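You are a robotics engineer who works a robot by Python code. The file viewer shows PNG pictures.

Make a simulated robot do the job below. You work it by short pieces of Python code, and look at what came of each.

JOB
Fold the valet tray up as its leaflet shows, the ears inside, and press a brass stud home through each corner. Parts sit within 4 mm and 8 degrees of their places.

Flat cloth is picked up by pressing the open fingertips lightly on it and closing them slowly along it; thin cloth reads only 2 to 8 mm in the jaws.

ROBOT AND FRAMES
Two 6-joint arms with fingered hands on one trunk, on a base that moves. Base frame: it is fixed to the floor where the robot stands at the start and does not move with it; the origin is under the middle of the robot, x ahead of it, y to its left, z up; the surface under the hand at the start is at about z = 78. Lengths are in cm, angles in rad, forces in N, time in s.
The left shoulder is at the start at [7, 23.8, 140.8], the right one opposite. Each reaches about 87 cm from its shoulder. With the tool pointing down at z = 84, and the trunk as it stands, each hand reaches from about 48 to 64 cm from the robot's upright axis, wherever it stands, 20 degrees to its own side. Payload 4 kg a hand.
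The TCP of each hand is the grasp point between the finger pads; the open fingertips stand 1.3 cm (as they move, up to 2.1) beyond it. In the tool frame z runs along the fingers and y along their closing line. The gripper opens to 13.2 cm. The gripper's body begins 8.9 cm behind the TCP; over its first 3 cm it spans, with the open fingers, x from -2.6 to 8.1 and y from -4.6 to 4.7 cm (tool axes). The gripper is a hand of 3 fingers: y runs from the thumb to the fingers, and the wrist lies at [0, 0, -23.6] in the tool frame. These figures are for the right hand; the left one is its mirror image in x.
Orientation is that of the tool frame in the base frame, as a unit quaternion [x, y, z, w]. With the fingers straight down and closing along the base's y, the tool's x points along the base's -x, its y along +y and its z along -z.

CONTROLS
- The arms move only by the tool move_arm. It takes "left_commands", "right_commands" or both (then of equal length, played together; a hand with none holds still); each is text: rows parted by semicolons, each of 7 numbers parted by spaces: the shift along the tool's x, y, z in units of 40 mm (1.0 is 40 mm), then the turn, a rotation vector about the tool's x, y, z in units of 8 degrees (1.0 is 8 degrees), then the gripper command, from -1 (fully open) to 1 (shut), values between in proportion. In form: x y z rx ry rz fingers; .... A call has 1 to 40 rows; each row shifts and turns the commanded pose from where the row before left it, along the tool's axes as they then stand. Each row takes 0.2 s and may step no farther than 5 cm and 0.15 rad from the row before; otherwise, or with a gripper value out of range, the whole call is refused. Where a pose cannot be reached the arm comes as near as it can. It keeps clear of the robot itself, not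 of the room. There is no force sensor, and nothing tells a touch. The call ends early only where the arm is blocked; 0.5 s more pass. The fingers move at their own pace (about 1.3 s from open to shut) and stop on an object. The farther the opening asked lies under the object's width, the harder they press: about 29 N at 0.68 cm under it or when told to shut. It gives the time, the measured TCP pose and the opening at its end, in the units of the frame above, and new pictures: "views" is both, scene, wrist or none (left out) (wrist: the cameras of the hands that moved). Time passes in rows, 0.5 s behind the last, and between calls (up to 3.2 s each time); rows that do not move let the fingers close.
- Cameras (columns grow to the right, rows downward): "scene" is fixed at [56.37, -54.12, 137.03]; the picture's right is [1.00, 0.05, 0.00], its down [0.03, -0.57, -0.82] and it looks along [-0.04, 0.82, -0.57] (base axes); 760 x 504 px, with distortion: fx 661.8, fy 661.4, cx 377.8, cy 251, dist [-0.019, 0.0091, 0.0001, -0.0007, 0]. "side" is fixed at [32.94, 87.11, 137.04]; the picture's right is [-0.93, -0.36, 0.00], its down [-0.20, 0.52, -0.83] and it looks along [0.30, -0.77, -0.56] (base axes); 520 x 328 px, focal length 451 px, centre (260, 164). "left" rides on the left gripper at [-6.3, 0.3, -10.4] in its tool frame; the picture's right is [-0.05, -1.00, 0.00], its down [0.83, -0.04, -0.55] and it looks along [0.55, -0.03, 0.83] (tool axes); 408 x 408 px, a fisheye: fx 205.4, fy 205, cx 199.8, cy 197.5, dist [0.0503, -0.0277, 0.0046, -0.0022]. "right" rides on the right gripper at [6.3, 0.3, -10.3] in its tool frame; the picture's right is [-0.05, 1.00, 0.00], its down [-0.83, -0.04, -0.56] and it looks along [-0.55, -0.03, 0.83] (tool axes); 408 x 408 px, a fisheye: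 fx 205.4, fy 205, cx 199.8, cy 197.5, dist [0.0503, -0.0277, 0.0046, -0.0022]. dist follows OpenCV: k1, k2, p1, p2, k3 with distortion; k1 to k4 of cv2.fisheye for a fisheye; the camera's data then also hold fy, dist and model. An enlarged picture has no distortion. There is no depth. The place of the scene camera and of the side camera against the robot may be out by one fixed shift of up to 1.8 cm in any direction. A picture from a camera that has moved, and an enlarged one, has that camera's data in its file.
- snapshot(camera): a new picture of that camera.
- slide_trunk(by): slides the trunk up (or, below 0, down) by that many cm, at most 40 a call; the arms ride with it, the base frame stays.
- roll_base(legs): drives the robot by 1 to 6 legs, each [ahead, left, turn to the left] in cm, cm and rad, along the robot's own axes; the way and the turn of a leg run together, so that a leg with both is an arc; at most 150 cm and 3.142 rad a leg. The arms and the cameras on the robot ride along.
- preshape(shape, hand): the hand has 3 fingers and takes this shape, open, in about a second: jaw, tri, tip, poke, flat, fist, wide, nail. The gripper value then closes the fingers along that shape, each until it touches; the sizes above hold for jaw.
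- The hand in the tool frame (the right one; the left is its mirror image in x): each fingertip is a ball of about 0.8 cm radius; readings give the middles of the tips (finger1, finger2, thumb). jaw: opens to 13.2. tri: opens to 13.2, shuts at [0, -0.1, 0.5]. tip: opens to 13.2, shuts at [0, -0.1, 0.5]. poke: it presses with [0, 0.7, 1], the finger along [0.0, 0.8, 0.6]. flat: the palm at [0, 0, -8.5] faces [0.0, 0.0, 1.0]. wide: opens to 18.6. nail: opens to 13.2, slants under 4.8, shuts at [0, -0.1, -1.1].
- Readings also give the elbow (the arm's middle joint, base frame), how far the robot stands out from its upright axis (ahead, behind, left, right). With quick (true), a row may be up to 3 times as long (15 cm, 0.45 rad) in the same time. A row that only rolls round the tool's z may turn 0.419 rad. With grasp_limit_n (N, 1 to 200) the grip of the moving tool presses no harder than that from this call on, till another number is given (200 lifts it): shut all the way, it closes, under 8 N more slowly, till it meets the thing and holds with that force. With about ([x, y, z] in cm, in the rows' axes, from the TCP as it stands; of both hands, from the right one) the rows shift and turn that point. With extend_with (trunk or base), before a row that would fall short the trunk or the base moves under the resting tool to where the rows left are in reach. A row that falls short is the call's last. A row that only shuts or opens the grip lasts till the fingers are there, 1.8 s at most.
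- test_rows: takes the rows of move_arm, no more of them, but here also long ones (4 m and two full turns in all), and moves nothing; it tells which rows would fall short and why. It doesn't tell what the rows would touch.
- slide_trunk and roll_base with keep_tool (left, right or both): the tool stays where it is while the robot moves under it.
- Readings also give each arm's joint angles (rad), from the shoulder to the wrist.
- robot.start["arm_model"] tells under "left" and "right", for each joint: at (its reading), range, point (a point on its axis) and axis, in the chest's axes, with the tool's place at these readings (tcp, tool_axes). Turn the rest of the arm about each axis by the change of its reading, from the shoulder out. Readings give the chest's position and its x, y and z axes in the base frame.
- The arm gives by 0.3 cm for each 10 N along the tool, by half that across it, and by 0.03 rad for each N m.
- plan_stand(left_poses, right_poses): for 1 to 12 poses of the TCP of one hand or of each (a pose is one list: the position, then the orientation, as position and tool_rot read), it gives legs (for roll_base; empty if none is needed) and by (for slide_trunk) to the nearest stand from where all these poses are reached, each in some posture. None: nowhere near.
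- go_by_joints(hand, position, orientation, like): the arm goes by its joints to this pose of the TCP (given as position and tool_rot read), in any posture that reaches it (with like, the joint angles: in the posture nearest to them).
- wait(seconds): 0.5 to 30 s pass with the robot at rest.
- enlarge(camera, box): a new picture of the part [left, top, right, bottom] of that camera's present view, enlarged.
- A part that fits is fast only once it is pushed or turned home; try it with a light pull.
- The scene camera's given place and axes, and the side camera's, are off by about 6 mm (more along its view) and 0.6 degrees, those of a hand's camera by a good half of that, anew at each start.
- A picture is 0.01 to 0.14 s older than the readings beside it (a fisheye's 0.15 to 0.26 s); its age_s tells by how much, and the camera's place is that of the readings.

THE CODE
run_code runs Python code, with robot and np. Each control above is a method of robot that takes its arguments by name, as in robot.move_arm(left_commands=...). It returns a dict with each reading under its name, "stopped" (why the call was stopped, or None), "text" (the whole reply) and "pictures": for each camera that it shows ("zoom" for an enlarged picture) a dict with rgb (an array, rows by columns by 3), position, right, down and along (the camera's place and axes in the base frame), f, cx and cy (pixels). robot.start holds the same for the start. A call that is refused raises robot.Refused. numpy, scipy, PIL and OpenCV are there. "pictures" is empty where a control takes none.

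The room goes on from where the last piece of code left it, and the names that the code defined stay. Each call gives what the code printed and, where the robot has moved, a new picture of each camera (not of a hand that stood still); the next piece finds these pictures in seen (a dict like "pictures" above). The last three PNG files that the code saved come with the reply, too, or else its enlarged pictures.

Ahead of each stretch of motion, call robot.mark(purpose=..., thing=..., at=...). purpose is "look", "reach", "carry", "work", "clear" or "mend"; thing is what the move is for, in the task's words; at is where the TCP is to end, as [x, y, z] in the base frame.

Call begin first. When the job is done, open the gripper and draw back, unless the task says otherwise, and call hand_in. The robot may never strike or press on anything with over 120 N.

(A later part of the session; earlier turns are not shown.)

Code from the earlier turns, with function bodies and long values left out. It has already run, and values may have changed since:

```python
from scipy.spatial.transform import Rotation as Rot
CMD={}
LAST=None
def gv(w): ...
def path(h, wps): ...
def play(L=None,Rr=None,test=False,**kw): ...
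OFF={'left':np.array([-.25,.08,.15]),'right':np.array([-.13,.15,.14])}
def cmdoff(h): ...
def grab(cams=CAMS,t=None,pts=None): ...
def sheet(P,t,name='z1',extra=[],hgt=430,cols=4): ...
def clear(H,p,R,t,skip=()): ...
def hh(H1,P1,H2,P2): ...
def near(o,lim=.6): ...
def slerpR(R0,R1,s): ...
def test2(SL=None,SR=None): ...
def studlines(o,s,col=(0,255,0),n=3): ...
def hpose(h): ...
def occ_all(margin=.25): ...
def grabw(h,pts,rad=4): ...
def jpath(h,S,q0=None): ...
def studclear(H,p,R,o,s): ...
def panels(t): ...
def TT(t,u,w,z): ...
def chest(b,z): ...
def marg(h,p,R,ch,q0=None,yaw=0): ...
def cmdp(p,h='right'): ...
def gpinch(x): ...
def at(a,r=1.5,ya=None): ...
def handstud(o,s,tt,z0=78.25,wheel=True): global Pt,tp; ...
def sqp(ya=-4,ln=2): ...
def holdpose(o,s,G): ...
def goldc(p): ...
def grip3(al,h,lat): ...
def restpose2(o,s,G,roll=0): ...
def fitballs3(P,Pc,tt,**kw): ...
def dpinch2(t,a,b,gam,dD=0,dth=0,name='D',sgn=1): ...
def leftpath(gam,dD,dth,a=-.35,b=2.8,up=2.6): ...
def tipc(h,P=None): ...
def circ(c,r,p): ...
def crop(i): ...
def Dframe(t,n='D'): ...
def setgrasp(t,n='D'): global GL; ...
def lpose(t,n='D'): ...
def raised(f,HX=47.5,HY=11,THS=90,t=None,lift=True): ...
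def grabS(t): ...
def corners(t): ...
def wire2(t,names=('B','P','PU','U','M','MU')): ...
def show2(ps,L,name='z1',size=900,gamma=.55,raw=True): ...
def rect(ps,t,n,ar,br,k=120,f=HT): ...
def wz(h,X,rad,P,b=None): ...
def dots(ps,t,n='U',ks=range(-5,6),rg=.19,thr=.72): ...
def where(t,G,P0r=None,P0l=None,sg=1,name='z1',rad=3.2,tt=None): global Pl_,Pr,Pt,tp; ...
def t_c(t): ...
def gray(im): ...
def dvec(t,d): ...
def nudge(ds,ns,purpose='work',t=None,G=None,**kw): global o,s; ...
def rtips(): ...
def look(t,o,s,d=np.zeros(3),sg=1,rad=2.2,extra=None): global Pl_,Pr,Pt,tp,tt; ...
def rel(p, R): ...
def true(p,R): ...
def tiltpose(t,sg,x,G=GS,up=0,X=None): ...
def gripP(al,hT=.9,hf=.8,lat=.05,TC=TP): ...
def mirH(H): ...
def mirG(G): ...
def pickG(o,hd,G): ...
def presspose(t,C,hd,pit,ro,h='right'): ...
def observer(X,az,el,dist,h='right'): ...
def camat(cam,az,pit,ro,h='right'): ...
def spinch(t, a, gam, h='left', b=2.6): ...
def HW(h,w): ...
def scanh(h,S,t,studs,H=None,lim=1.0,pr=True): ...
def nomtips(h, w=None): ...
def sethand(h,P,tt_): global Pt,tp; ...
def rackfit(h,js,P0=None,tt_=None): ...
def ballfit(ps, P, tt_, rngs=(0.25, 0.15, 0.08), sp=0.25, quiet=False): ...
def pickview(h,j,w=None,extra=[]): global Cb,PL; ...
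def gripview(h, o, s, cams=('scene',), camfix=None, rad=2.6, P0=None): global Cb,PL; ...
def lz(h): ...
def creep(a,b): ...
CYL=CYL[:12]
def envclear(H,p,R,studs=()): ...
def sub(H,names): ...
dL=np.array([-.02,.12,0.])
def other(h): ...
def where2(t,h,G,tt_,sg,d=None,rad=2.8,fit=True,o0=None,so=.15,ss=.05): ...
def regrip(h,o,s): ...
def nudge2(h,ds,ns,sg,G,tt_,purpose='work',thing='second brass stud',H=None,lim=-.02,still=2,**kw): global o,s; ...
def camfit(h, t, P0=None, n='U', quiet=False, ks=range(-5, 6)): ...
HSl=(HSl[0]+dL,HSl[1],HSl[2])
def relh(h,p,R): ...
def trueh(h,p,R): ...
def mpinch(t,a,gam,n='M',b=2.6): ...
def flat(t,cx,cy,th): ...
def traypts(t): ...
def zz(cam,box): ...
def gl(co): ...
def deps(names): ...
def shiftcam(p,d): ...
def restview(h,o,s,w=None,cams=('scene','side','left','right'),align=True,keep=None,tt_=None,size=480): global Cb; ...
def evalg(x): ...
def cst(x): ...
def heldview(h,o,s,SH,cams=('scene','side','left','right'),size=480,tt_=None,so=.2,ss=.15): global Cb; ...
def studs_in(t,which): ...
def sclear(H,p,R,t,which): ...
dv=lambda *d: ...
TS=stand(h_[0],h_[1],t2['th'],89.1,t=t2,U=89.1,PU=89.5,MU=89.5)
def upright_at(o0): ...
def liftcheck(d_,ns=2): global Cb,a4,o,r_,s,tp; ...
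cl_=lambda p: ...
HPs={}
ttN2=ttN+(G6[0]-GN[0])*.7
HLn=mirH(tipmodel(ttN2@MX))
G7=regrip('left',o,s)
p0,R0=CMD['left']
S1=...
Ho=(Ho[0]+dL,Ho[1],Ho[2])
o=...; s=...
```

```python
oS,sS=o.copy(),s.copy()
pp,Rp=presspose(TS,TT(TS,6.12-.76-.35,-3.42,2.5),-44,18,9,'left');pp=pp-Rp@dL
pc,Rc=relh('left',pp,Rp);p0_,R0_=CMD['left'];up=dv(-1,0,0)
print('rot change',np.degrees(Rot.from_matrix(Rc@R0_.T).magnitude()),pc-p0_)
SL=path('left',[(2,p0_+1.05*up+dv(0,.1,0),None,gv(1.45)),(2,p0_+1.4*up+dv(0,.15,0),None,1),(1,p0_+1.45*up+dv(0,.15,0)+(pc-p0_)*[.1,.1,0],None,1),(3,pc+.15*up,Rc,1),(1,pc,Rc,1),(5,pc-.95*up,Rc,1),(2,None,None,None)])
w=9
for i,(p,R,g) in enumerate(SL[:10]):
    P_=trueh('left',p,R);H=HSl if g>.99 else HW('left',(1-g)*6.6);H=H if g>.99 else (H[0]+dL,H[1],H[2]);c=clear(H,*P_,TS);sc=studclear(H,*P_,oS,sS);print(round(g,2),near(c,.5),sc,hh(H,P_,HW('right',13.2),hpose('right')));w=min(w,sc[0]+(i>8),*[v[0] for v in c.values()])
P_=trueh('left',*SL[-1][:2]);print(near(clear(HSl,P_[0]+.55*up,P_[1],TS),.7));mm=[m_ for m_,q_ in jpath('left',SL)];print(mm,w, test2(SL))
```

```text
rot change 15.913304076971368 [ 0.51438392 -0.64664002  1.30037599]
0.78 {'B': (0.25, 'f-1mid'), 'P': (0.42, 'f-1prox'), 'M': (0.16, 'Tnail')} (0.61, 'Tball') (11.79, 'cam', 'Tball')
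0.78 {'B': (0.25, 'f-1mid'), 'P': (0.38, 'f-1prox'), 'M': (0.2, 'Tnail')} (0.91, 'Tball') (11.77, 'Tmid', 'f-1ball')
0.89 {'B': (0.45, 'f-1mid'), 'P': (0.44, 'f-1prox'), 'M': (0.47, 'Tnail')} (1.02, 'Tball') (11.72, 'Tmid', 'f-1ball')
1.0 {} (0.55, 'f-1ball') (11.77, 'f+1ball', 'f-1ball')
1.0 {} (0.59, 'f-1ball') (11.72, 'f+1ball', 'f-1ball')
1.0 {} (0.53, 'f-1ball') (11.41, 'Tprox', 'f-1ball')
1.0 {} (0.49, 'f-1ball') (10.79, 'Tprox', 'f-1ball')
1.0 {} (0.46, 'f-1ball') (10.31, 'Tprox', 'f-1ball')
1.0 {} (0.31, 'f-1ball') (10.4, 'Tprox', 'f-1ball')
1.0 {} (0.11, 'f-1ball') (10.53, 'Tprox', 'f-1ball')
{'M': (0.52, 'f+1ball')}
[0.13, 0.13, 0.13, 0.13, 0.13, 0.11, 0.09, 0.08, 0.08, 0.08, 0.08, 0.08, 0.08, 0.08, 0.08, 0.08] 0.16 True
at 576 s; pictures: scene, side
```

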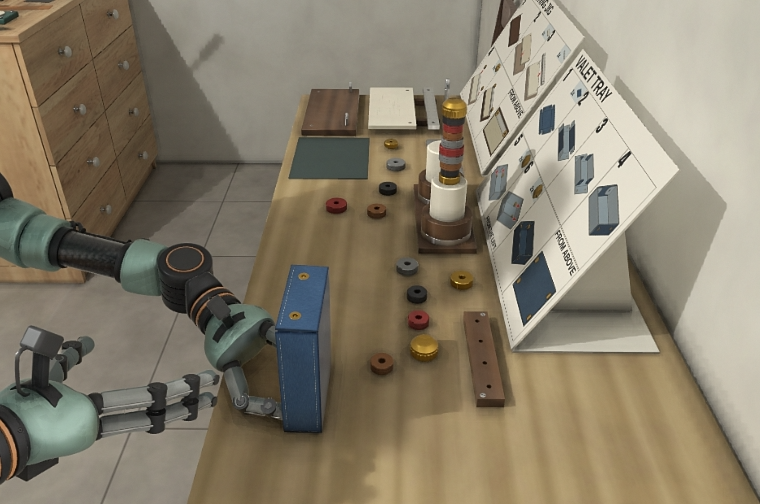

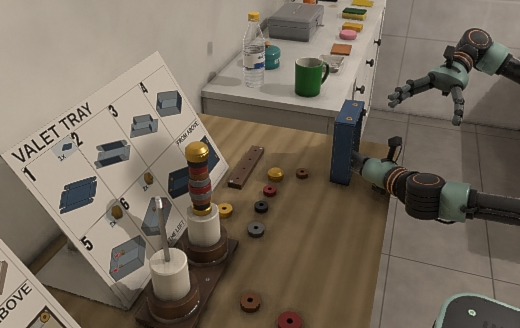

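```python
robot.mark(purpose='work',thing='last brass stud, pressed home',at=[float(v) for v in (SL[-1][0]+OFF['left']).round(1)])
r=play(SL,None,grasp_limit_n=200);HPs['left']=(P_[0]+.55*up,P_[1])
X=TT(TS,6.6,-3.4,2.5);show2([wz(k_,X,2.6,HPs[k_]) for k_ in('left','right')],wire2(TS),size=800,raw=False)
```

```text
t 579.6 stopped None base [-8.08, -3.15, -0.143] chest [-7.93, -3.05, 124.9]
left [45.07 -2.97 81.33] err [-0.23 -0.32  0.69] rot [-0.4  0.   0.8] w 0.04 [[-1.24, 0.12, 0.29], [1.24, 0.01, 0.3], [0.08, 0.04, 0.13]] [-0.225, -0.112, 0.0, 1.752, 1.007, -0.686, 0.171]
right [31.12 -9.36 91.65] err [ 0.17 -1.06  0.58] rot [-0.2  0.1  0.2] w 13.1 [[1.22, 7.46, 0.53], [-1.21, 7.37, 0.52], [-0.03, -7.53, 0.38]] [-0.194, -0.07, 0.0, 2.079, 1.108, -1.51, 0.358]
at 580 s; pictures: scene, left, side, z1.png
```

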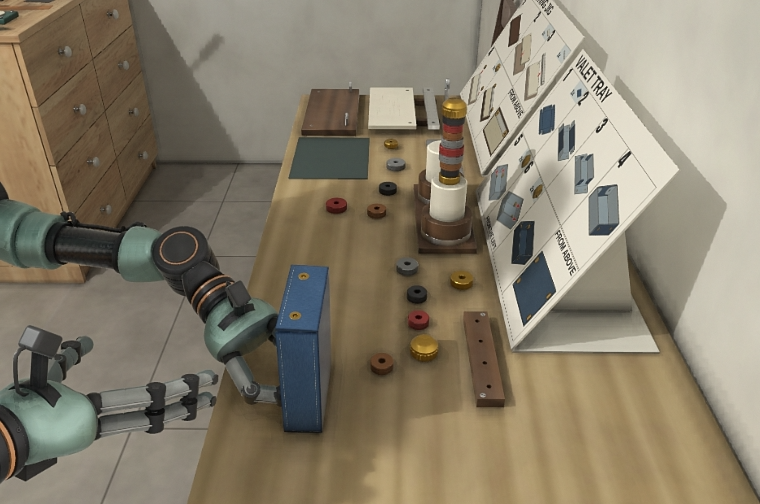

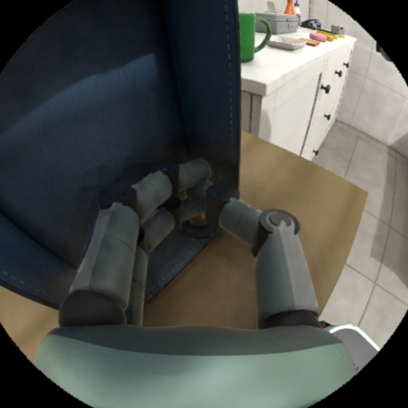

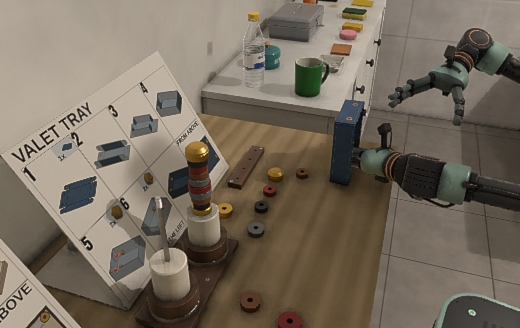

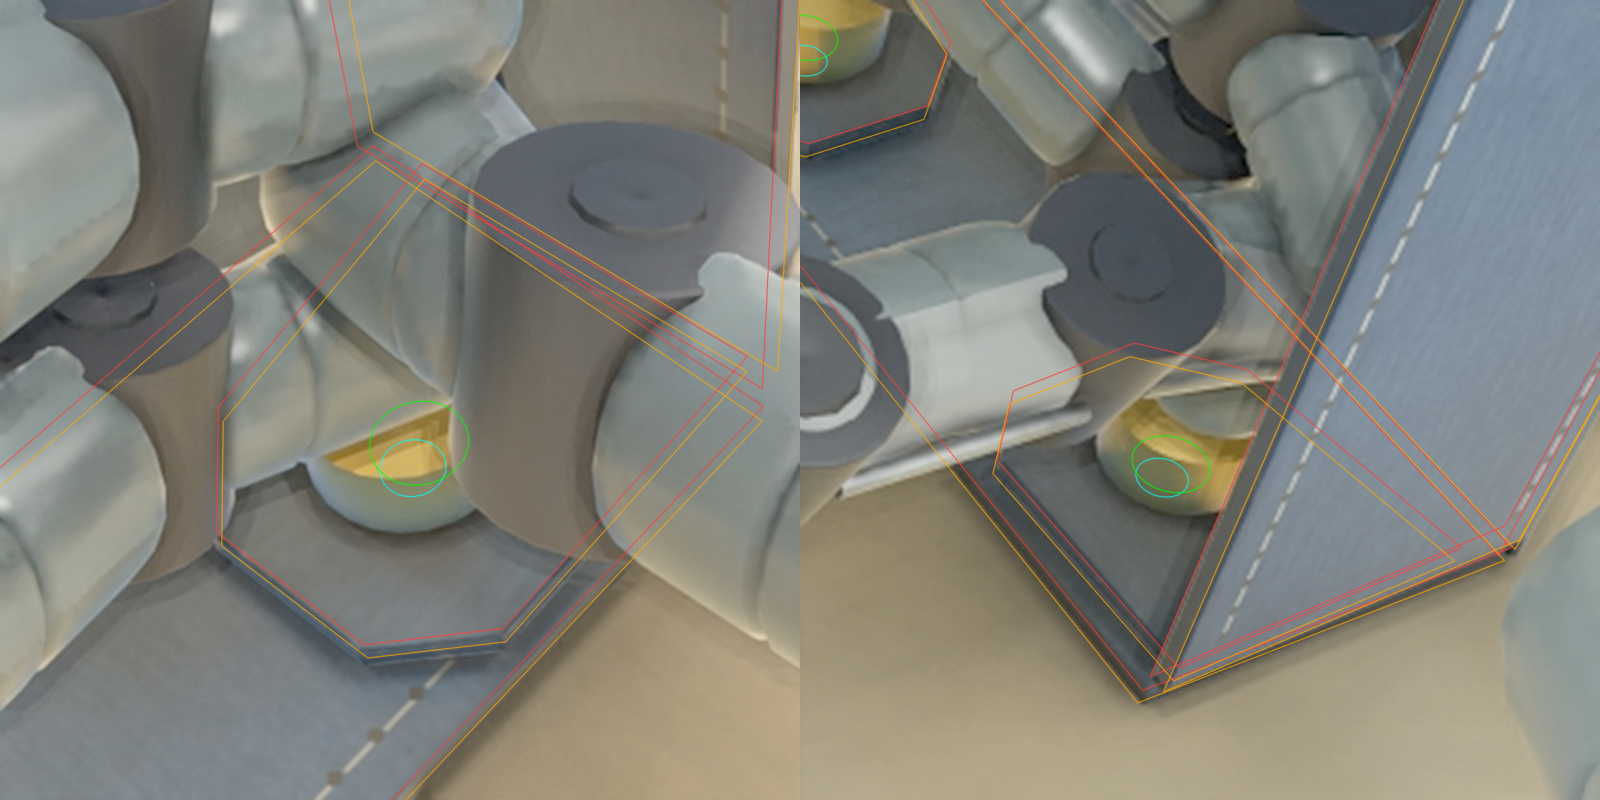

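```python
p1,R1=CMD['left']
S1=path('left',[(2,p1-.27*up,None,1),(2,None,None,None)])
if test2(S1):
    robot.mark(purpose='work',thing='last brass stud, pressed home',at=[float(v) for v in (S1[-1][0]+OFF['left']).round(1)])
    r=play(S1,None)
    show2([wz(k_,X,2.6,HPs[k_]) for k_ in('left','right')],wire2(TS),size=800,raw=False)
```

```text
t 580.5 stopped None base [-8.08, -3.15, -0.143] chest [-7.96, -3.03, 124.9]
left [45.06 -2.99 81.3 ] err [-0.24 -0.34  0.93] rot [-0.3 -0.2  1. ] w 0.04 [[-1.24, 0.12, 0.29], [1.24, 0.01, 0.3], [0.08, 0.04, 0.13]] [-0.225, -0.112, 0.0, 1.749, 1.012, -0.682, 0.164]
right [31.09 -9.35 91.66] err [ 0.14 -1.05  0.59] rot [-0.2  0.1  0.2] w 13.1 [[1.22, 7.46, 0.53], [-1.21, 7.37, 0.52], [-0.03, -7.53, 0.38]] [-0.194, -0.068, 0.0, 2.079, 1.108, -1.51, 0.358]
at 581 s; pictures: scene, side, z1.png
```

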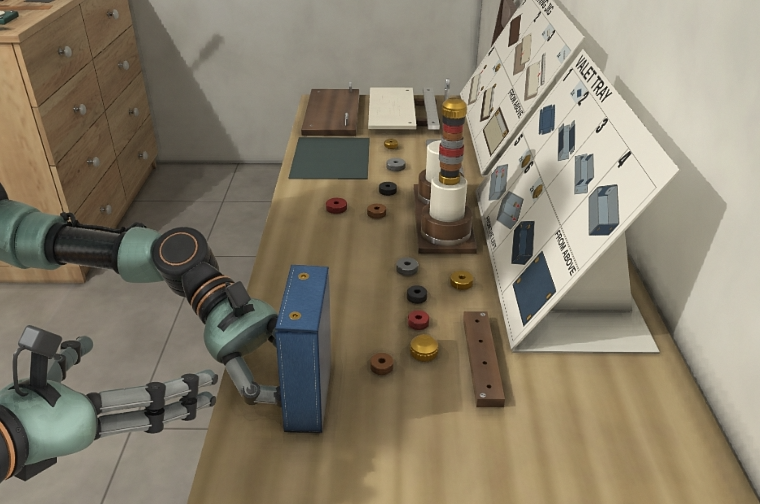

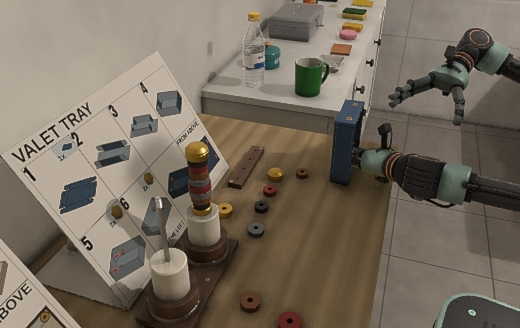

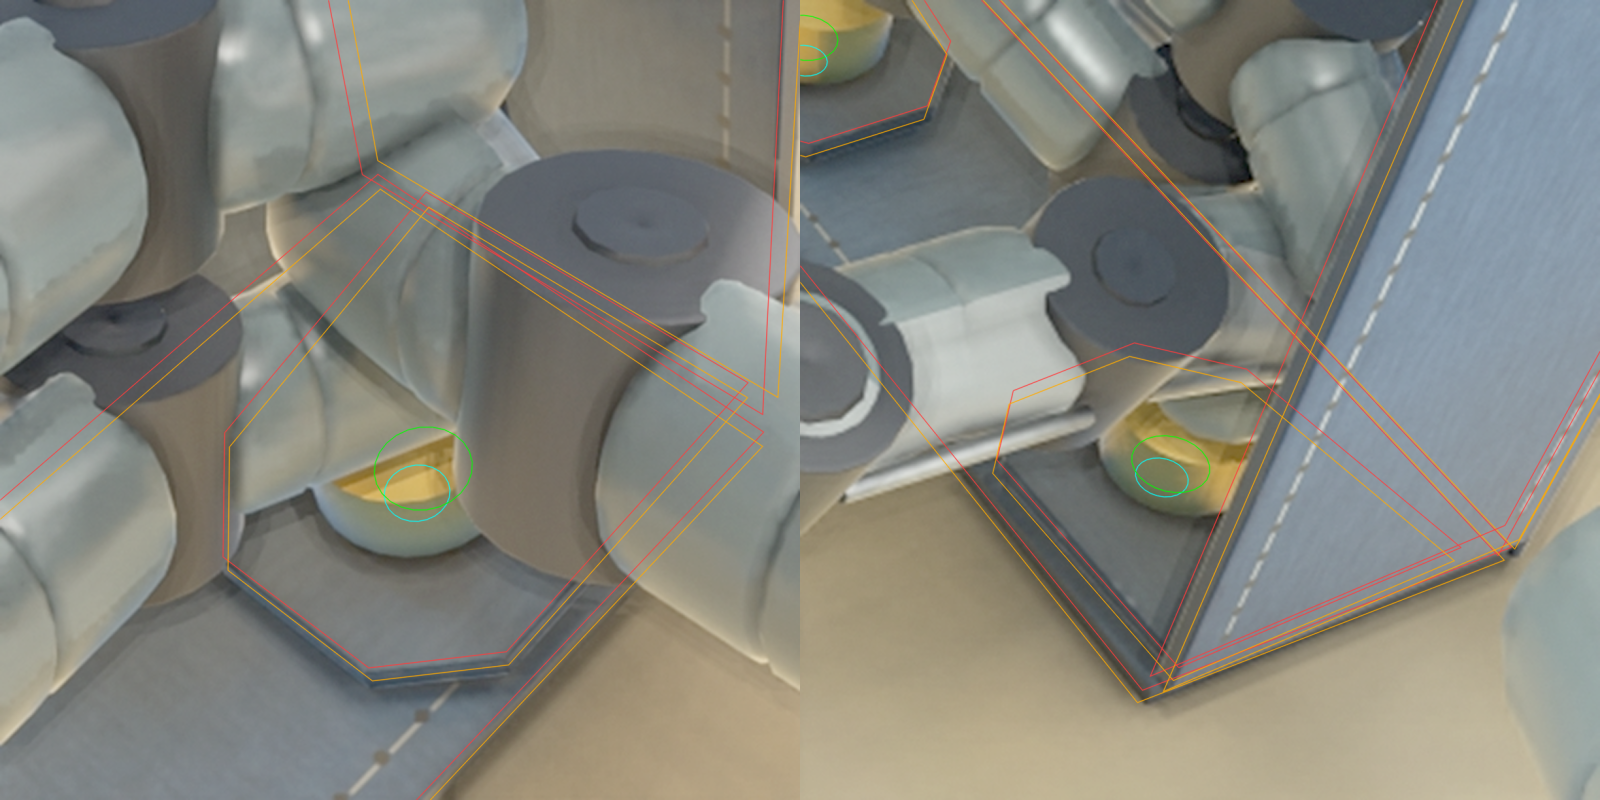

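```python
print(CYL)
TFn=dict(flat(TS,42.9,8.5,90),U=89.5)
pP,RP=dpinch2(TS,-.35,2.8,57,1,1);print(pP,RP.round(2),CMD['left'][1].round(2))
o_,A_=Dframe(TS);GL=(A_.T@(pP-o_),A_.T@RP)
def laid(f,cy=8.5):
    t=dict(TFn,cy=cy);return raised(f,47.4,.96,91,t=t)
qL=[[.7,0,0,.6,1,-1.5,0],[.3,0,0,1.2,1.2,-1.2,.3],[.1,0,0,1.5,1.4,-1.,.3],[.1,0,0,1.5,1.4,-1.,.3]]
b0=np.array(LAST['robot x, y, heading'])
for cy in (.5,5,8.5,11):
    PLs=[lpose(laid(f_,cy)) for f_ in(0,.33,.66,1)]
    for b in [b0,(-8,0,-.143),(-8,2.5,-.15),(-10,0,-.1),(-12,4,-.15)]:
        print(cy,b,[round(float(marg('left',p,R,chest(b,124.85),np.array(q,float),b[2])[0]),2) for (p,R),q in zip(PLs,qL)])
print([p.round(1) for p,R in PLs], hpose('right'))
print(np.degrees(Rot.from_matrix(RP@CMD['left'][1].T).as_rotvec()), marg('left',pP,RP,chest(b0,124.85),np.array(qL[3],float),b0[2]))
```

```text
[(np.float64(58.99645332018447), np.float64(9.30687442576323), 1.8, np.float64(79.15476207477828)), (np.float64(58.99645332018447), np.float64(9.30687442576323), 1.1, np.float64(80.05476207477828)), (56.5, 27.7, 1.7, 79.3), (58, 20.7, 1.5, 79.3), (58.3, 15.1, 1.5, 79.3), (53.5, 6.3, 1.5, 79.3), (51.1, 43.4, 1.5, 79.3), (43.7, 45.3, 1.7, 79.3), (64.7, 24, 1.8, 79.3), (62.8, 36.5, 4.0, 83.2), (62.8, 36.5, 2.8, 89.3), (62.8, 36.5, 1.9, 100.8)]
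[44.40382847  0.98028785 93.21846072] [[ 0.82  0.01  0.57]
 [ 0.57  0.   -0.82]
 [-0.01  1.   -0.  ]] [[-0.11  0.73  0.68]
 [ 0.34  0.67 -0.66]
 [-0.94  0.16 -0.32]]
0.5 [-8.08  -3.15  -0.143] [0.36, 0.4, 0.42, 0.38]
0.5 (-8, 0, -0.143) [0.29, 0.29, 0.29, 0.26]
0.5 (-8, 2.5, -0.15) [0.25, 0.22, 0.2, 0.17]
0.5 (-10, 0, -0.1) [0.28, 0.23, 0.22, 0.2]
0.5 (-12, 4, -0.15) [0.28, 0.19, 0.16, 0.14]
5 [-8.08  -3.15  -0.143] [0.45, 0.49, 0.49, 0.38]
5 (-8, 0, -0.143) [0.38, 0.39, 0.36, 0.26]
5 (-8, 2.5, -0.15) [0.34, 0.32, 0.26, 0.17]
5 (-10, 0, -0.1) [0.36, 0.32, 0.28, 0.2]
5 (-12, 4, -0.15) [0.36, 0.28, 0.22, 0.14]
8.5 [-8.08  -3.15  -0.143] [0.43, 0.57, 0.54, 0.38]
8.5 (-8, 0, -0.143) [0.45, 0.47, 0.41, 0.26]
8.5 (-8, 2.5, -0.15) [0.41, 0.4, 0.31, 0.17]
8.5 (-10, 0, -0.1) [0.43, 0.38, 0.32, 0.2]
8.5 (-12, 4, -0.15) [0.42, 0.34, 0.26, 0.14]
11 [-8.08  -3.15  -0.143] [0.41, 0.62, 0.56, 0.38]
11 (-8, 0, -0.143) [0.43, 0.52, 0.44, 0.26]
11 (-8, 2.5, -0.15) [0.45, 0.45, 0.35, 0.17]
11 (-10, 0, -0.1) [0.42, 0.43, 0.36, 0.2]
11 (-12, 4, -0.15) [0.46, 0.39, 0.29, 0.14]
[array([50.4, 11.1, 81.2]), array([47.9,  7.8, 88.3]), array([45.8,  4.5, 92.6]), array([44.3,  1. , 93.2])] (array([31.19, -9.25, 91.61]), array([[ 1.22569057e-01,  9.33580426e-01,  3.36755718e-01],
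       [ 3.19303311e-01, -3.58367950e-01,  8.77278638e-01],
       [ 9.39692621e-01,  1.84843030e-10, -3.42020143e-01]]))
[ 39.89987123 -70.69213093 -21.77721221] (np.float64(0.3825544041047009), array([-0.20821004,  0.2075544 ,  0.        ,  1.86517547,  1.6829293 ,
       -0.76133639, -1.44083632]))
at 581 s; pictures: none, as the robot has not moved
```

```python
pc,Rc=CMD['left'];OFF['left']=np.array([-.35,-.25,.25])
e2_=panels(TS)['D'][2];gL=gv(1.7)
pre=pP+2.9*e2_
SL=path('left',[(3,pc+[0,0,2.2],Rc,1),(3,pc+[-1.6,1.3,3.4],Rc,1),(4,pc+[-5.0,4.2,5.6],slerpR(Rc,RP,.18),1),(5,cmdp(pre+[-2.0,.6,-2.5],'left'),slerpR(Rc,RP,.66),gv(.8)),(4,cmdp(pre,'left'),RP,gL),(1,None,None,None)])
w,m=scanh('left',SL,TS,[],lim=1.6)
for (p,R,g),mq in zip(SL,jpath('left',SL)): print((p+OFF['left']).round(1),mq,studclear(HW('left',(1-g)*6.6),p+OFF['left'],R,oS,sS))
print(test2(SL))
```

```text
0 {'B': (-0.11, 'f+1mid'), 'P': (0.9, 'f-1prox'), 'M': (-0.11, 'Tball'), 'MU': (1.03, 'f-1ball'), 'U': (1.31, 'f-1ball'), 'table': (1.51, 'f-1ball')}
1 {'B': (-0.1, 'f+1mid'), 'P': (0.91, 'f-1prox'), 'M': (-0.11, 'Tball')}
2 {'B': (-0.09, 'f+1mid'), 'P': (0.91, 'f-1prox'), 'M': (-0.11, 'Tball')}
3 {'B': (0.18, 'f+1mid'), 'P': (0.9, 'f-1prox'), 'M': (-0.07, 'Tnail')}
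4 {'B': (0.8, 'f+1mid'), 'P': (0.78, 'f-1prox'), 'M': (0.44, 'Tnail')}
5 {'B': (1.5, 'f+1mid'), 'P': (0.62, 'f-1prox'), 'M': (1.05, 'Tnail')}
6 {'P': (0.44, 'f-1prox')}
7 {'P': (0.45, 'f-1prox')}
8 {'P': (1.15, 'f-1mid')}
9 {'P': (1.49, 'f-1mid')}
14 {'PD': (1.58, 'f-1mid'), 'D': (1.44, 'f-1mid')}
15 {'PD': (1.54, 'f-1dist'), 'D': (1.03, 'f-1nail')}
16 {'PD': (1.52, 'f-1dist'), 'D': (0.36, 'f-1nail')}
17 {'D': (0.49, 'f-1ball')}
18 {'D': (0.9, 'f-1ball')}
19 {'D': (0.9, 'f-1ball')}
least clearance -0.11 margin 0.08
[44.9 -2.9 81.5] (0.08, array([-0.21, -0.09,  0.  ,  1.74,  1.02, -0.7 ,  0.18])) (0.09, 'f-1ball')
[44.9 -2.9 82.2] (0.08, array([-0.22, -0.09,  0.  ,  1.77,  0.99, -0.71,  0.21])) (0.78, 'f-1ball')
[44.9 -2.9 82.8] (0.08, array([-0.22, -0.1 ,  0.  ,  1.79,  0.97, -0.72,  0.23])) (1.36, 'f-1ball')
[44.7 -2.7 83.3] (0.08, array([-0.23, -0.09,  0.  ,  1.81,  0.96, -0.73,  0.25])) (1.77, 'f-1ball')
[44.1 -2.2 83.6] (0.09, array([-0.25, -0.08,  0.  ,  1.85,  0.97, -0.73,  0.26])) (2.15, 'f-1ball')
[43.3 -1.6 84. ] (0.11, array([-0.28, -0.07,  0.  ,  1.88,  0.97, -0.74,  0.27])) (2.65, 'f-1nail')
[42.5 -0.9 84.5] (0.13, array([-0.31, -0.04,  0.  ,  1.91,  1.02, -0.72,  0.19])) (3.48, 'f-1nail')
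[41.4  0.1 85. ] (0.17, array([-0.35, -0.01,  0.  ,  1.95,  1.07, -0.7 ,  0.11])) (4.67, 'f-1nail')
[40.5  0.9 85.6] (0.2, array([-0.39,  0.02,  0.  ,  1.98,  1.13, -0.68,  0.03])) (5.94, 'f-1nail')
[39.9  1.3 86.2] (0.22, array([-0.41,  0.04,  0.  ,  2.  ,  1.17, -0.66, -0.05])) (6.88, 'f-1nail')
[39.8  1.4 87. ] (0.23, array([-0.42,  0.06,  0.  ,  2.  ,  1.24, -0.65, -0.24])) (7.78, 'f-1nail')
[39.7  1.4 88. ] (0.25, array([-0.42,  0.07,  0.  ,  2.01,  1.32, -0.64, -0.42])) (8.52, 'Tnail')
[39.6  1.5 89. ] (0.27, array([-0.42,  0.09,  0.  ,  2.01,  1.39, -0.64, -0.6 ])) (9.26, 'Tnail')
[39.5  1.5 90. ] (0.29, array([-0.42,  0.11,  0.  ,  2.02,  1.46, -0.65, -0.77])) (9.99, 'Tnail')
[39.5  1.5 90.8] (0.31, array([-0.41,  0.14,  0.  ,  2.01,  1.53, -0.66, -0.94])) (10.57, 'Tnail')
[39.8  1.4 91.6] (0.33, array([-0.39,  0.15,  0.  ,  2.  ,  1.57, -0.67, -1.07])) (10.94, 'Tnail')
[40.5  1.2 92.4] (0.34, array([-0.35,  0.17,  0.  ,  1.99,  1.6 , -0.7 , -1.19])) (11.16, 'Tnail')
[41.2  1.  93. ] (0.36, array([-0.32,  0.18,  0.  ,  1.96,  1.63, -0.72, -1.31])) (11.27, 'Tmid')
[41.5  0.9 93.3] (0.37, array([-0.29,  0.2 ,  0.  ,  1.94,  1.67, -0.75, -1.45])) (11.19, 'Tmid')
[41.5  0.9 93.3] (0.37, array([-0.29,  0.2 ,  0.  ,  1.94,  1.67, -0.75, -1.45])) (11.19, 'Tmid')
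True
at 581 s; pictures: scene, side
```

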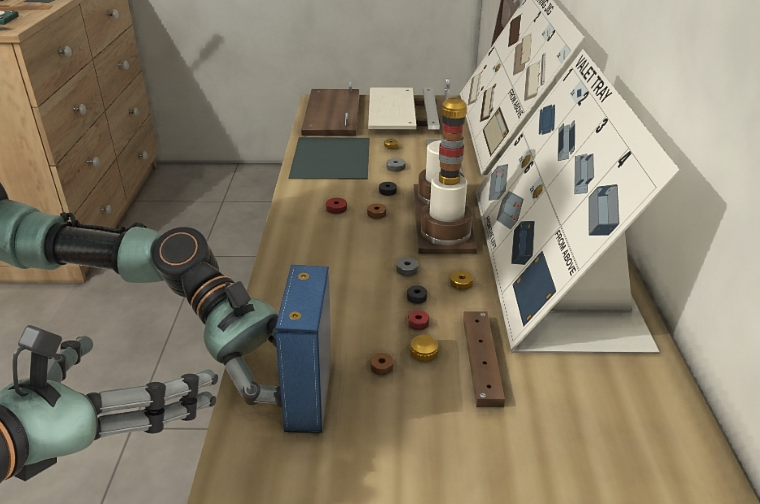

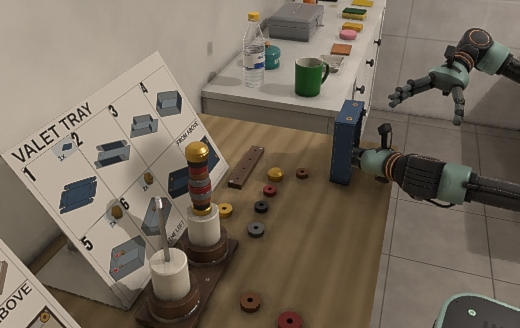

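```python
HPs['left']=(HPs['left'][0]-np.array([0,0,.68]),HPs['left'][1])   # unloaded pose that belongs to the present command
pre=pP+3.9*e2_
SL=path('left',[(3,pc+[0,0,2.2],Rc,1),(3,pc+[-1.7,1.1,3.4],Rc,1),(4,pc+[-5.6,3.4,5.8],slerpR(Rc,RP,.18),1),(5,cmdp(pre+[-1.4,.1,-1.6],'left'),slerpR(Rc,RP,.70),gv(1.0)),(4,cmdp(pre,'left'),RP,gL),(1,None,None,None)])
w=9
for i,(p,R,g) in enumerate(SL):
    P_=trueh('left',p,R) if i<10 else (p+OFF['left'],R);H=HSl if g>.99 else HW('left',(1-g)*6.6);c=clear(H,*P_,TS);o_=hh(H,P_,HW('right',13.2),hpose('right'));w=min(w,o_[0],*[v[0] for v in c.values()]);print(i,P_[0].round(1),near(c,1.6),o_)
mm=[m_ for m_,q_ in jpath('left',SL)];print(w,mm)
if w>.4 and min(mm)>.03 and test2(SL):
    robot.mark(purpose='reach',thing='top end wall of the valet tray',at=[float(v) for v in pre.round(1)])
    r=play(SL,None);print(cmdoff('left'),cmdoff('right'))
```

```text
0 [44.6 -2.8 81.6] {'B': (0.78, 'f+1mid'), 'P': (1.12, 'f-1prox'), 'M': (0.52, 'f+1ball'), 'MU': (1.13, 'f-1ball'), 'U': (1.43, 'f-1ball')} (10.54, 'Tprox', 'f-1ball')
1 [44.6 -2.8 82.4] {'B': (0.8, 'f+1mid'), 'P': (1.13, 'f-1prox'), 'M': (0.52, 'f+1ball')} (10.08, 'Tprox', 'f-1ball')
2 [44.6 -2.8 83. ] {'B': (0.8, 'f+1mid'), 'P': (1.14, 'f-1prox'), 'M': (0.52, 'f+1ball')} (9.73, 'Tprox', 'f-1ball')
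3 [44.3 -2.6 83.4] {'B': (1.09, 'f+1mid'), 'P': (1.13, 'f-1prox'), 'M': (0.72, 'f+1ball')} (9.62, 'Tprox', 'f-1ball')
4 [43.7 -2.2 83.8] {'P': (1.17, 'f-1prox'), 'M': (1.18, 'f+1ball')} (9.78, 'Tprox', 'f-1ball')
5 [42.9 -1.7 84.2] {'P': (1.22, 'f-1prox')} (10.03, 'Tprox', 'f-1ball')
6 [41.9 -1.1 84.7] {'P': (1.32, 'f-1prox')} (10.45, 'f+1ball', 'f-1ball')
7 [40.7 -0.4 85.2] {} (10.43, 'f+1ball', 'f-1ball')
8 [39.6  0.2 85.8] {} (10.57, 'f+1ball', 'f-1ball')
9 [39.   0.6 86.6] {} (10.6, 'f+1ball', 'f+1ball')
10 [39.3  0.7 87.4] {} (10.39, 'cam', 'Tball')
11 [39.2  0.8 88.6] {} (10.08, 'cam', 'Tball')
12 [39.1  0.9 89.8] {} (9.89, 'f+1nail', 'f+1ball')
13 [39.1  1.  90.9] {} (9.75, 'f+1nail', 'f+1ball')
14 [39.1  1.  91.7] {} (9.67, 'f+1nail', 'f+1ball')
15 [39.3  1.  92.3] {'D': (1.46, 'f-1nail')} (9.66, 'f+1nail', 'f+1ball')
16 [39.8  1.  92.8] {'D': (1.24, 'f-1nail')} (9.67, 'f+1nail', 'f+1ball')
17 [40.3  0.9 93.2] {'D': (1.24, 'f-1ball')} (9.65, 'f+1nail', 'f+1ball')
18 [40.5  0.9 93.3] {'D': (1.43, 'f-1ball')} (9.59, 'f+1nail', 'f+1ball')
19 [40.5  0.9 93.3] {'D': (1.43, 'f-1ball')} (9.59, 'f+1nail', 'f+1ball')
0.52 [0.08, 0.08, 0.08, 0.08, 0.09, 0.1, 0.12, 0.14, 0.16, 0.18, 0.2, 0.22, 0.25, 0.27, 0.3, 0.32, 0.34, 0.35, 0.37, 0.37]
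Traceback (most recent call last):
  File "code490", line 8, in <module>
    if w>.4 and min(mm)>.03 and test2(SL):
                                ~~~~~^^^^
  File "code120", line 4, in test2
    t=robot.test_rows(**{h+'_commands':rows(h,s+[s[-1]]*(n-len(s))) for h,s in S.items()})['text']
                                       ~~~~^^^^^^^^^^^^^^^^^^^^^^^^
  File "code12", line 49, in rows
    assert np.linalg.norm(d)<4.99 and np.linalg.norm(rv)<.1499,(h,len(out),np.linalg.norm(d),np.linalg.norm(rv))
           ^^^^^^^^^^^^^^^^^^^^^^^^^^^^^^^^^^^^^^^^^^^^^^^^^^^
AssertionError: ('left', 10, np.float64(0.9631396580202505), np.float64(0.1525543148869837))
at 581 s; pictures: none, as the robot has not moved
```

```python
SL=path('left',[(3,pc+[0,0,2.2],Rc,1),(3,pc+[-1.7,1.1,3.4],Rc,1),(4,pc+[-5.6,3.4,5.8],slerpR(Rc,RP,.21),1),(5,cmdp(pre+[-1.4,.1,-1.6],'left'),slerpR(Rc,RP,.69),gv(1.0)),(4,cmdp(pre,'left'),RP,gL),(1,None,None,None)])
w=9
for i,(p,R,g) in enumerate(SL):
    P_=trueh('left',p,R) if i<10 else (p+OFF['left'],R);H=HSl if g>.99 else HW('left',(1-g)*6.6);c=clear(H,*P_,TS);o_=hh(H,P_,HW('right',13.2),hpose('right'));w=min(w,o_[0],*[v[0] for v in c.values()])
mm=[m_ for m_,q_ in jpath('left',SL)];print(w,min(mm))
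if w>.4 and min(mm)>.03 and test2(SL):
    robot.mark(purpose='reach',thing='top end wall of the valet tray',at=[float(v) for v in pre.round(1)])
    r=play(SL,None);print(cmdoff('left'),cmdoff('right'))
    OCC=occ_all();P=grab(('scene','side'),TS,[TT(TS,5,0,2),TT(TS,-5,0,2)])+grabw('left',[TT(TS,-6.5,0,2)],6.5)+grabw('right',[TT(TS,6,0,2)],6.5)
    sheet(P,TS,hgt=560,cols=3)
```

```text
0.52 0.08
t 584.7 stopped None base [-8.08, -3.15, -0.143] chest [-7.83, -2.87, 124.89]
left [40.45  0.82 93.19] err [-0.41 -0.34  0.13] rot [-0.   0.   0.9] w 1.79 [[-1.21, 1.61, 0.5], [1.19, 1.58, 0.59], [0.0, -1.81, 0.4]] [-0.339, 0.171, 0.0, 1.988, 1.649, -0.738, -1.456]
right [31.19 -9.2  91.7 ] err [ 0.24 -0.9   0.63] rot [-0.1  0.1  0.3] w 13.1 [[1.22, 7.46, 0.53], [-1.21, 7.37, 0.52], [-0.03, -7.53, 0.38]] [-0.194, -0.07, 0.0, 2.079, 1.108, -1.51, 0.36]
(array([-0.4 , -0.25,  0.21]), array([ 0.01, -0.09, -0.09])) (array([ 0.22, -1.04,  0.5 ]), array([0.02, 0.16, 0.13]))
at 585 s; pictures: scene, left, side, z1.png
```

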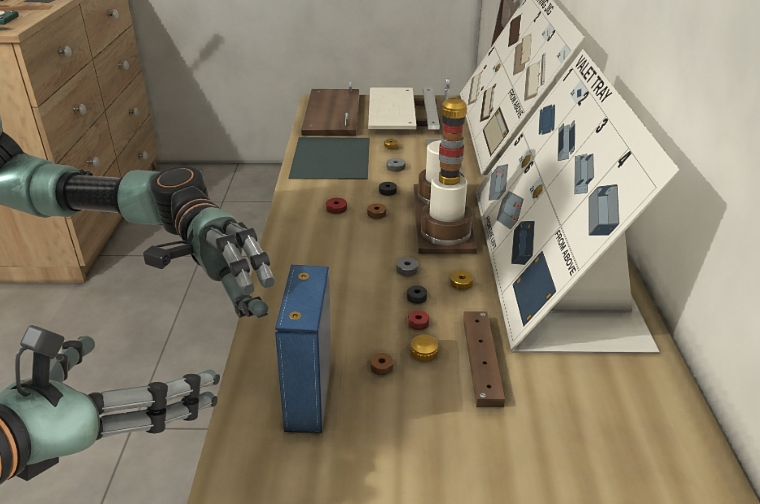

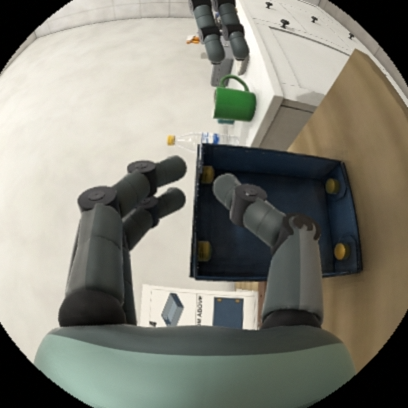

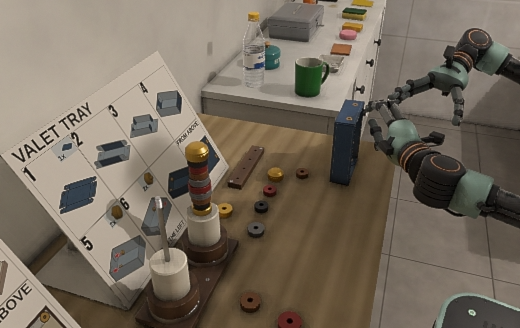

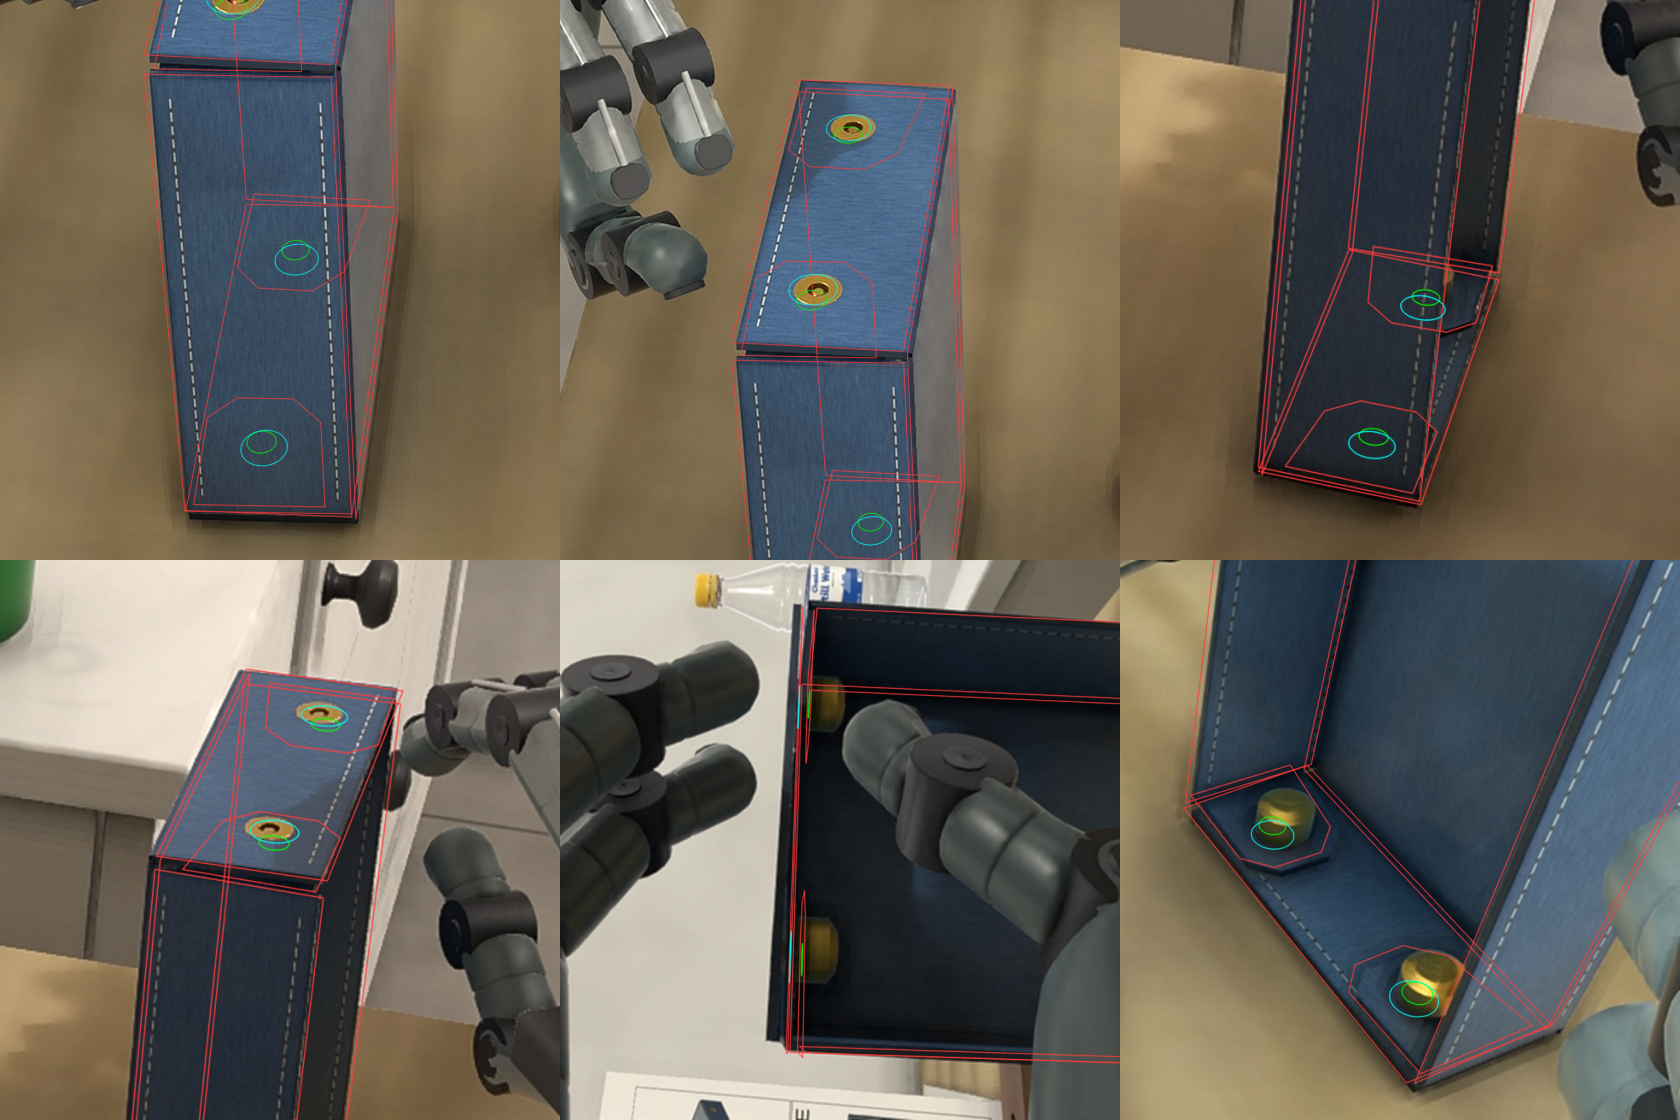

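```python
OFF['left']=np.array([-.4,-.28,.18])
HPs['left']=hpose('left')
try:
    for k in('left','right'): HPs[k]=camfit(k,TS,HPs[k])
except Exception as e: print('camfit',e)
ps=[wz(h,TT(TS,6.9,s_*3.4,2.5),1.8,HPs[h]) for h in('left','right') for s_ in(1,-1)]
show2(ps,studlines(TT(TS,7.12,3.42,2.5),dv(1,0,0),n=4)+studlines(TT(TS,7.12,-3.42,2.5),dv(1,0,0),n=4),size=450)
print(HPs['left'][0]-hpose('left')[0])
```

```text
left dots [] res None moved [0. 0. 0.] vs nominal [0. 0. 0.]
right dots [-5, -4, -3, -2, -1, 0, 1, 2, 3, 4, 5] res 0.001 moved [0.01 0.01 0.  ] vs nominal [-0.18  0.1   0.07]
[0. 0. 0.]
at 585 s; pictures: z1.png
```

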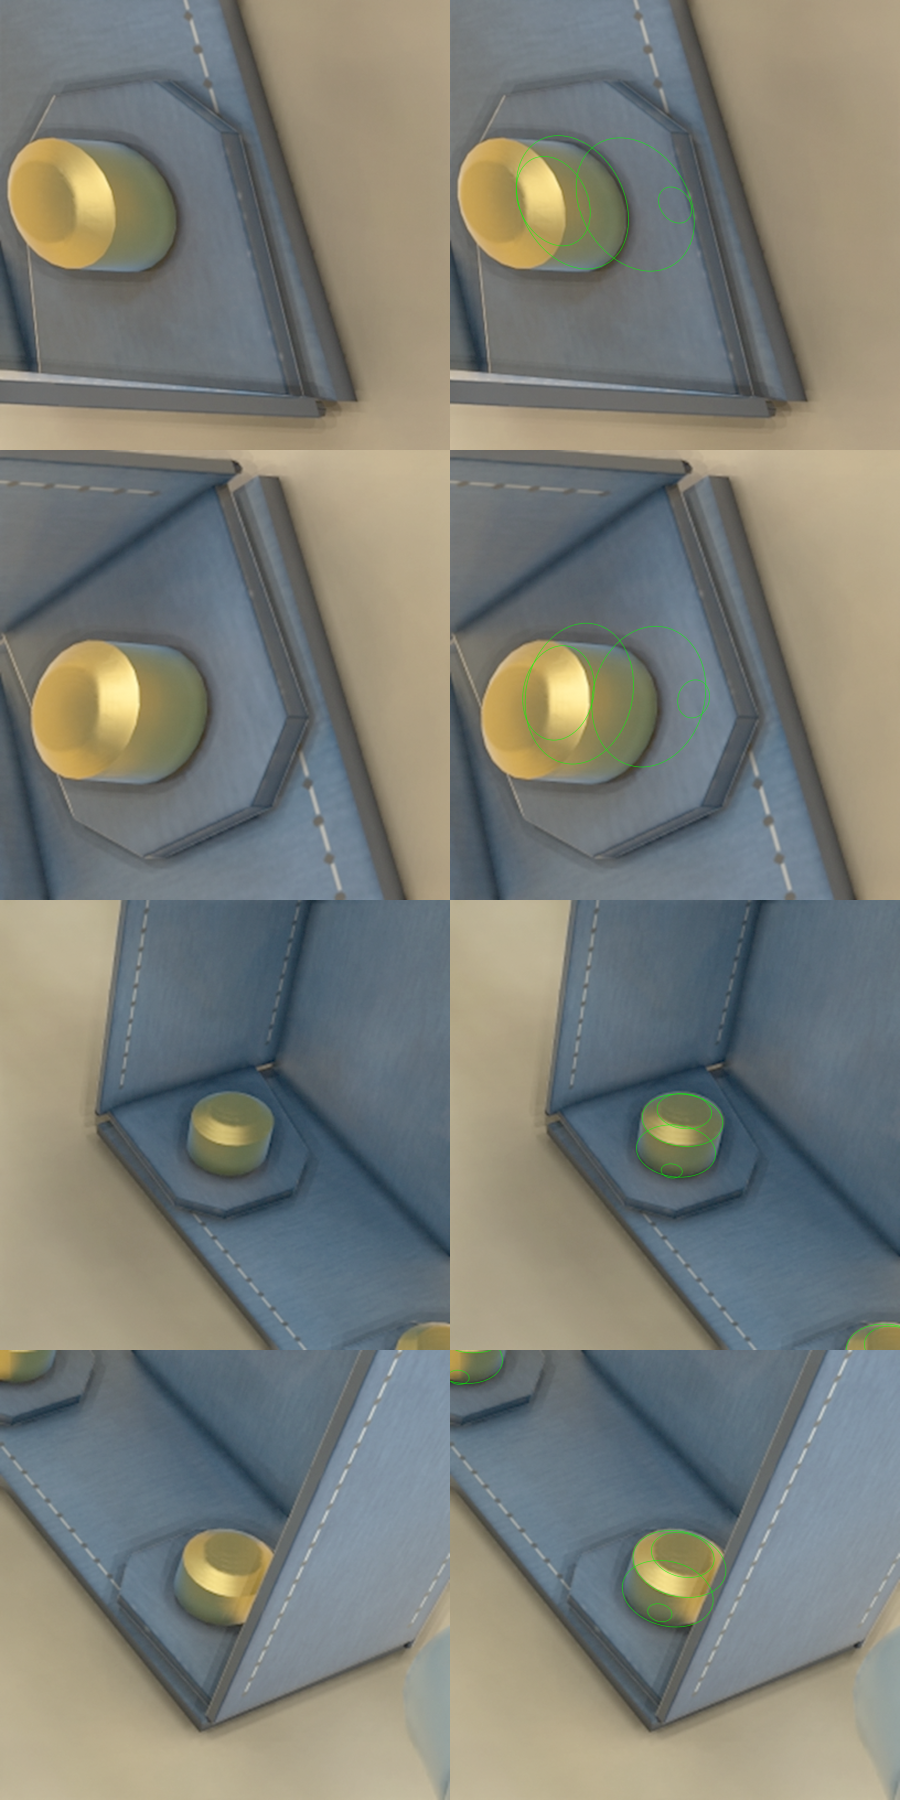

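```python
pcP=cmdp(pP,'left')+[0,0,.05]
SL=path('left',[(6,pcP,RP,gL),(1,pcP,RP,gL)])
w,m=scanh('left',SL,TS,[],lim=.7)
print([sclear(HW('left',1.7),p+OFF['left'],R,TS,[(-1,1),(-1,-1)]) for p,R,g in SL])
if w>.45 and m>.03 and test2(SL,None):
    robot.mark(purpose='reach',thing='top end wall of the valet tray',at=[float(v) for v in pP.round(1)])
    r=play(SL+[(pcP,RP,1),(pcP,RP,1)],None,grasp_limit_n=22);print(cmdoff('left'))
    OCC=occ_all();P=grab(('scene','side'),TS,[TT(TS,5,0,2),TT(TS,-5,0,2)])+grabw('left',[TT(TS,-6.5,0,2)],6.5)+grabw('right',[TT(TS,6,0,2)],6.5)
    TH=fit2(P,['cx','cy','z','th','pit','rx'],TS,rngs=(.5,.3,.2,.1))[0];sheet(P,TH,hgt=500,cols=3)
```

```text
least clearance 0.77 margin 0.36
[(2.81, 'Tball'), (2.2, 'Tball'), (1.82, 'Tball'), (1.64, 'Tball'), (1.47, 'Tmid'), (1.42, 'Tmid'), (1.42, 'Tmid')]
t 587.6 stopped None base [-8.08, -3.15, -0.143] chest [-7.85, -2.92, 124.89]
left [44.47  0.98 93.24] err [-0.33 -0.28  0.15] rot [-0.1  0.1  0.9] w 0.02 [[-1.22, 0.59, 0.55], [1.17, 0.59, 0.53], [0.08, -0.83, 0.29]] [-0.215, 0.175, 0.0, 1.885, 1.637, -0.754, -1.422]
right [31.17 -9.24 91.71] err [ 0.22 -0.94  0.64] rot [-0.1  0.1  0.3] w 13.1 [[1.22, 7.46, 0.53], [-1.21, 7.37, 0.52], [-0.03, -7.53, 0.38]] [-0.194, -0.07, 0.0, 2.08, 1.108, -1.51, 0.36]
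(array([-0.41, -0.23,  0.23]), array([ 0.08, -0.05, -0.08]))
{'cx': 47.43, 'cy': 0.98, 'z': 85.7, 'th': 91.01, 'pit': 88.95, 'rx': 0.1} {'M': 284, 'MD': 2, 'U': 91, 'D': 125, 'P': 153, 'PU': 40, 'MU': 35, 'PD': 1} med res mm 0.15 {'left': [-0.0, 0.02, 0.02], 'right': [-0.09, -0.16, 0.01], 'scene': [-0.01, -0.03, 0.03], 'side': [0.01, -0.02, 0.04]}
at 588 s; pictures: scene, left, side, z1.png
```

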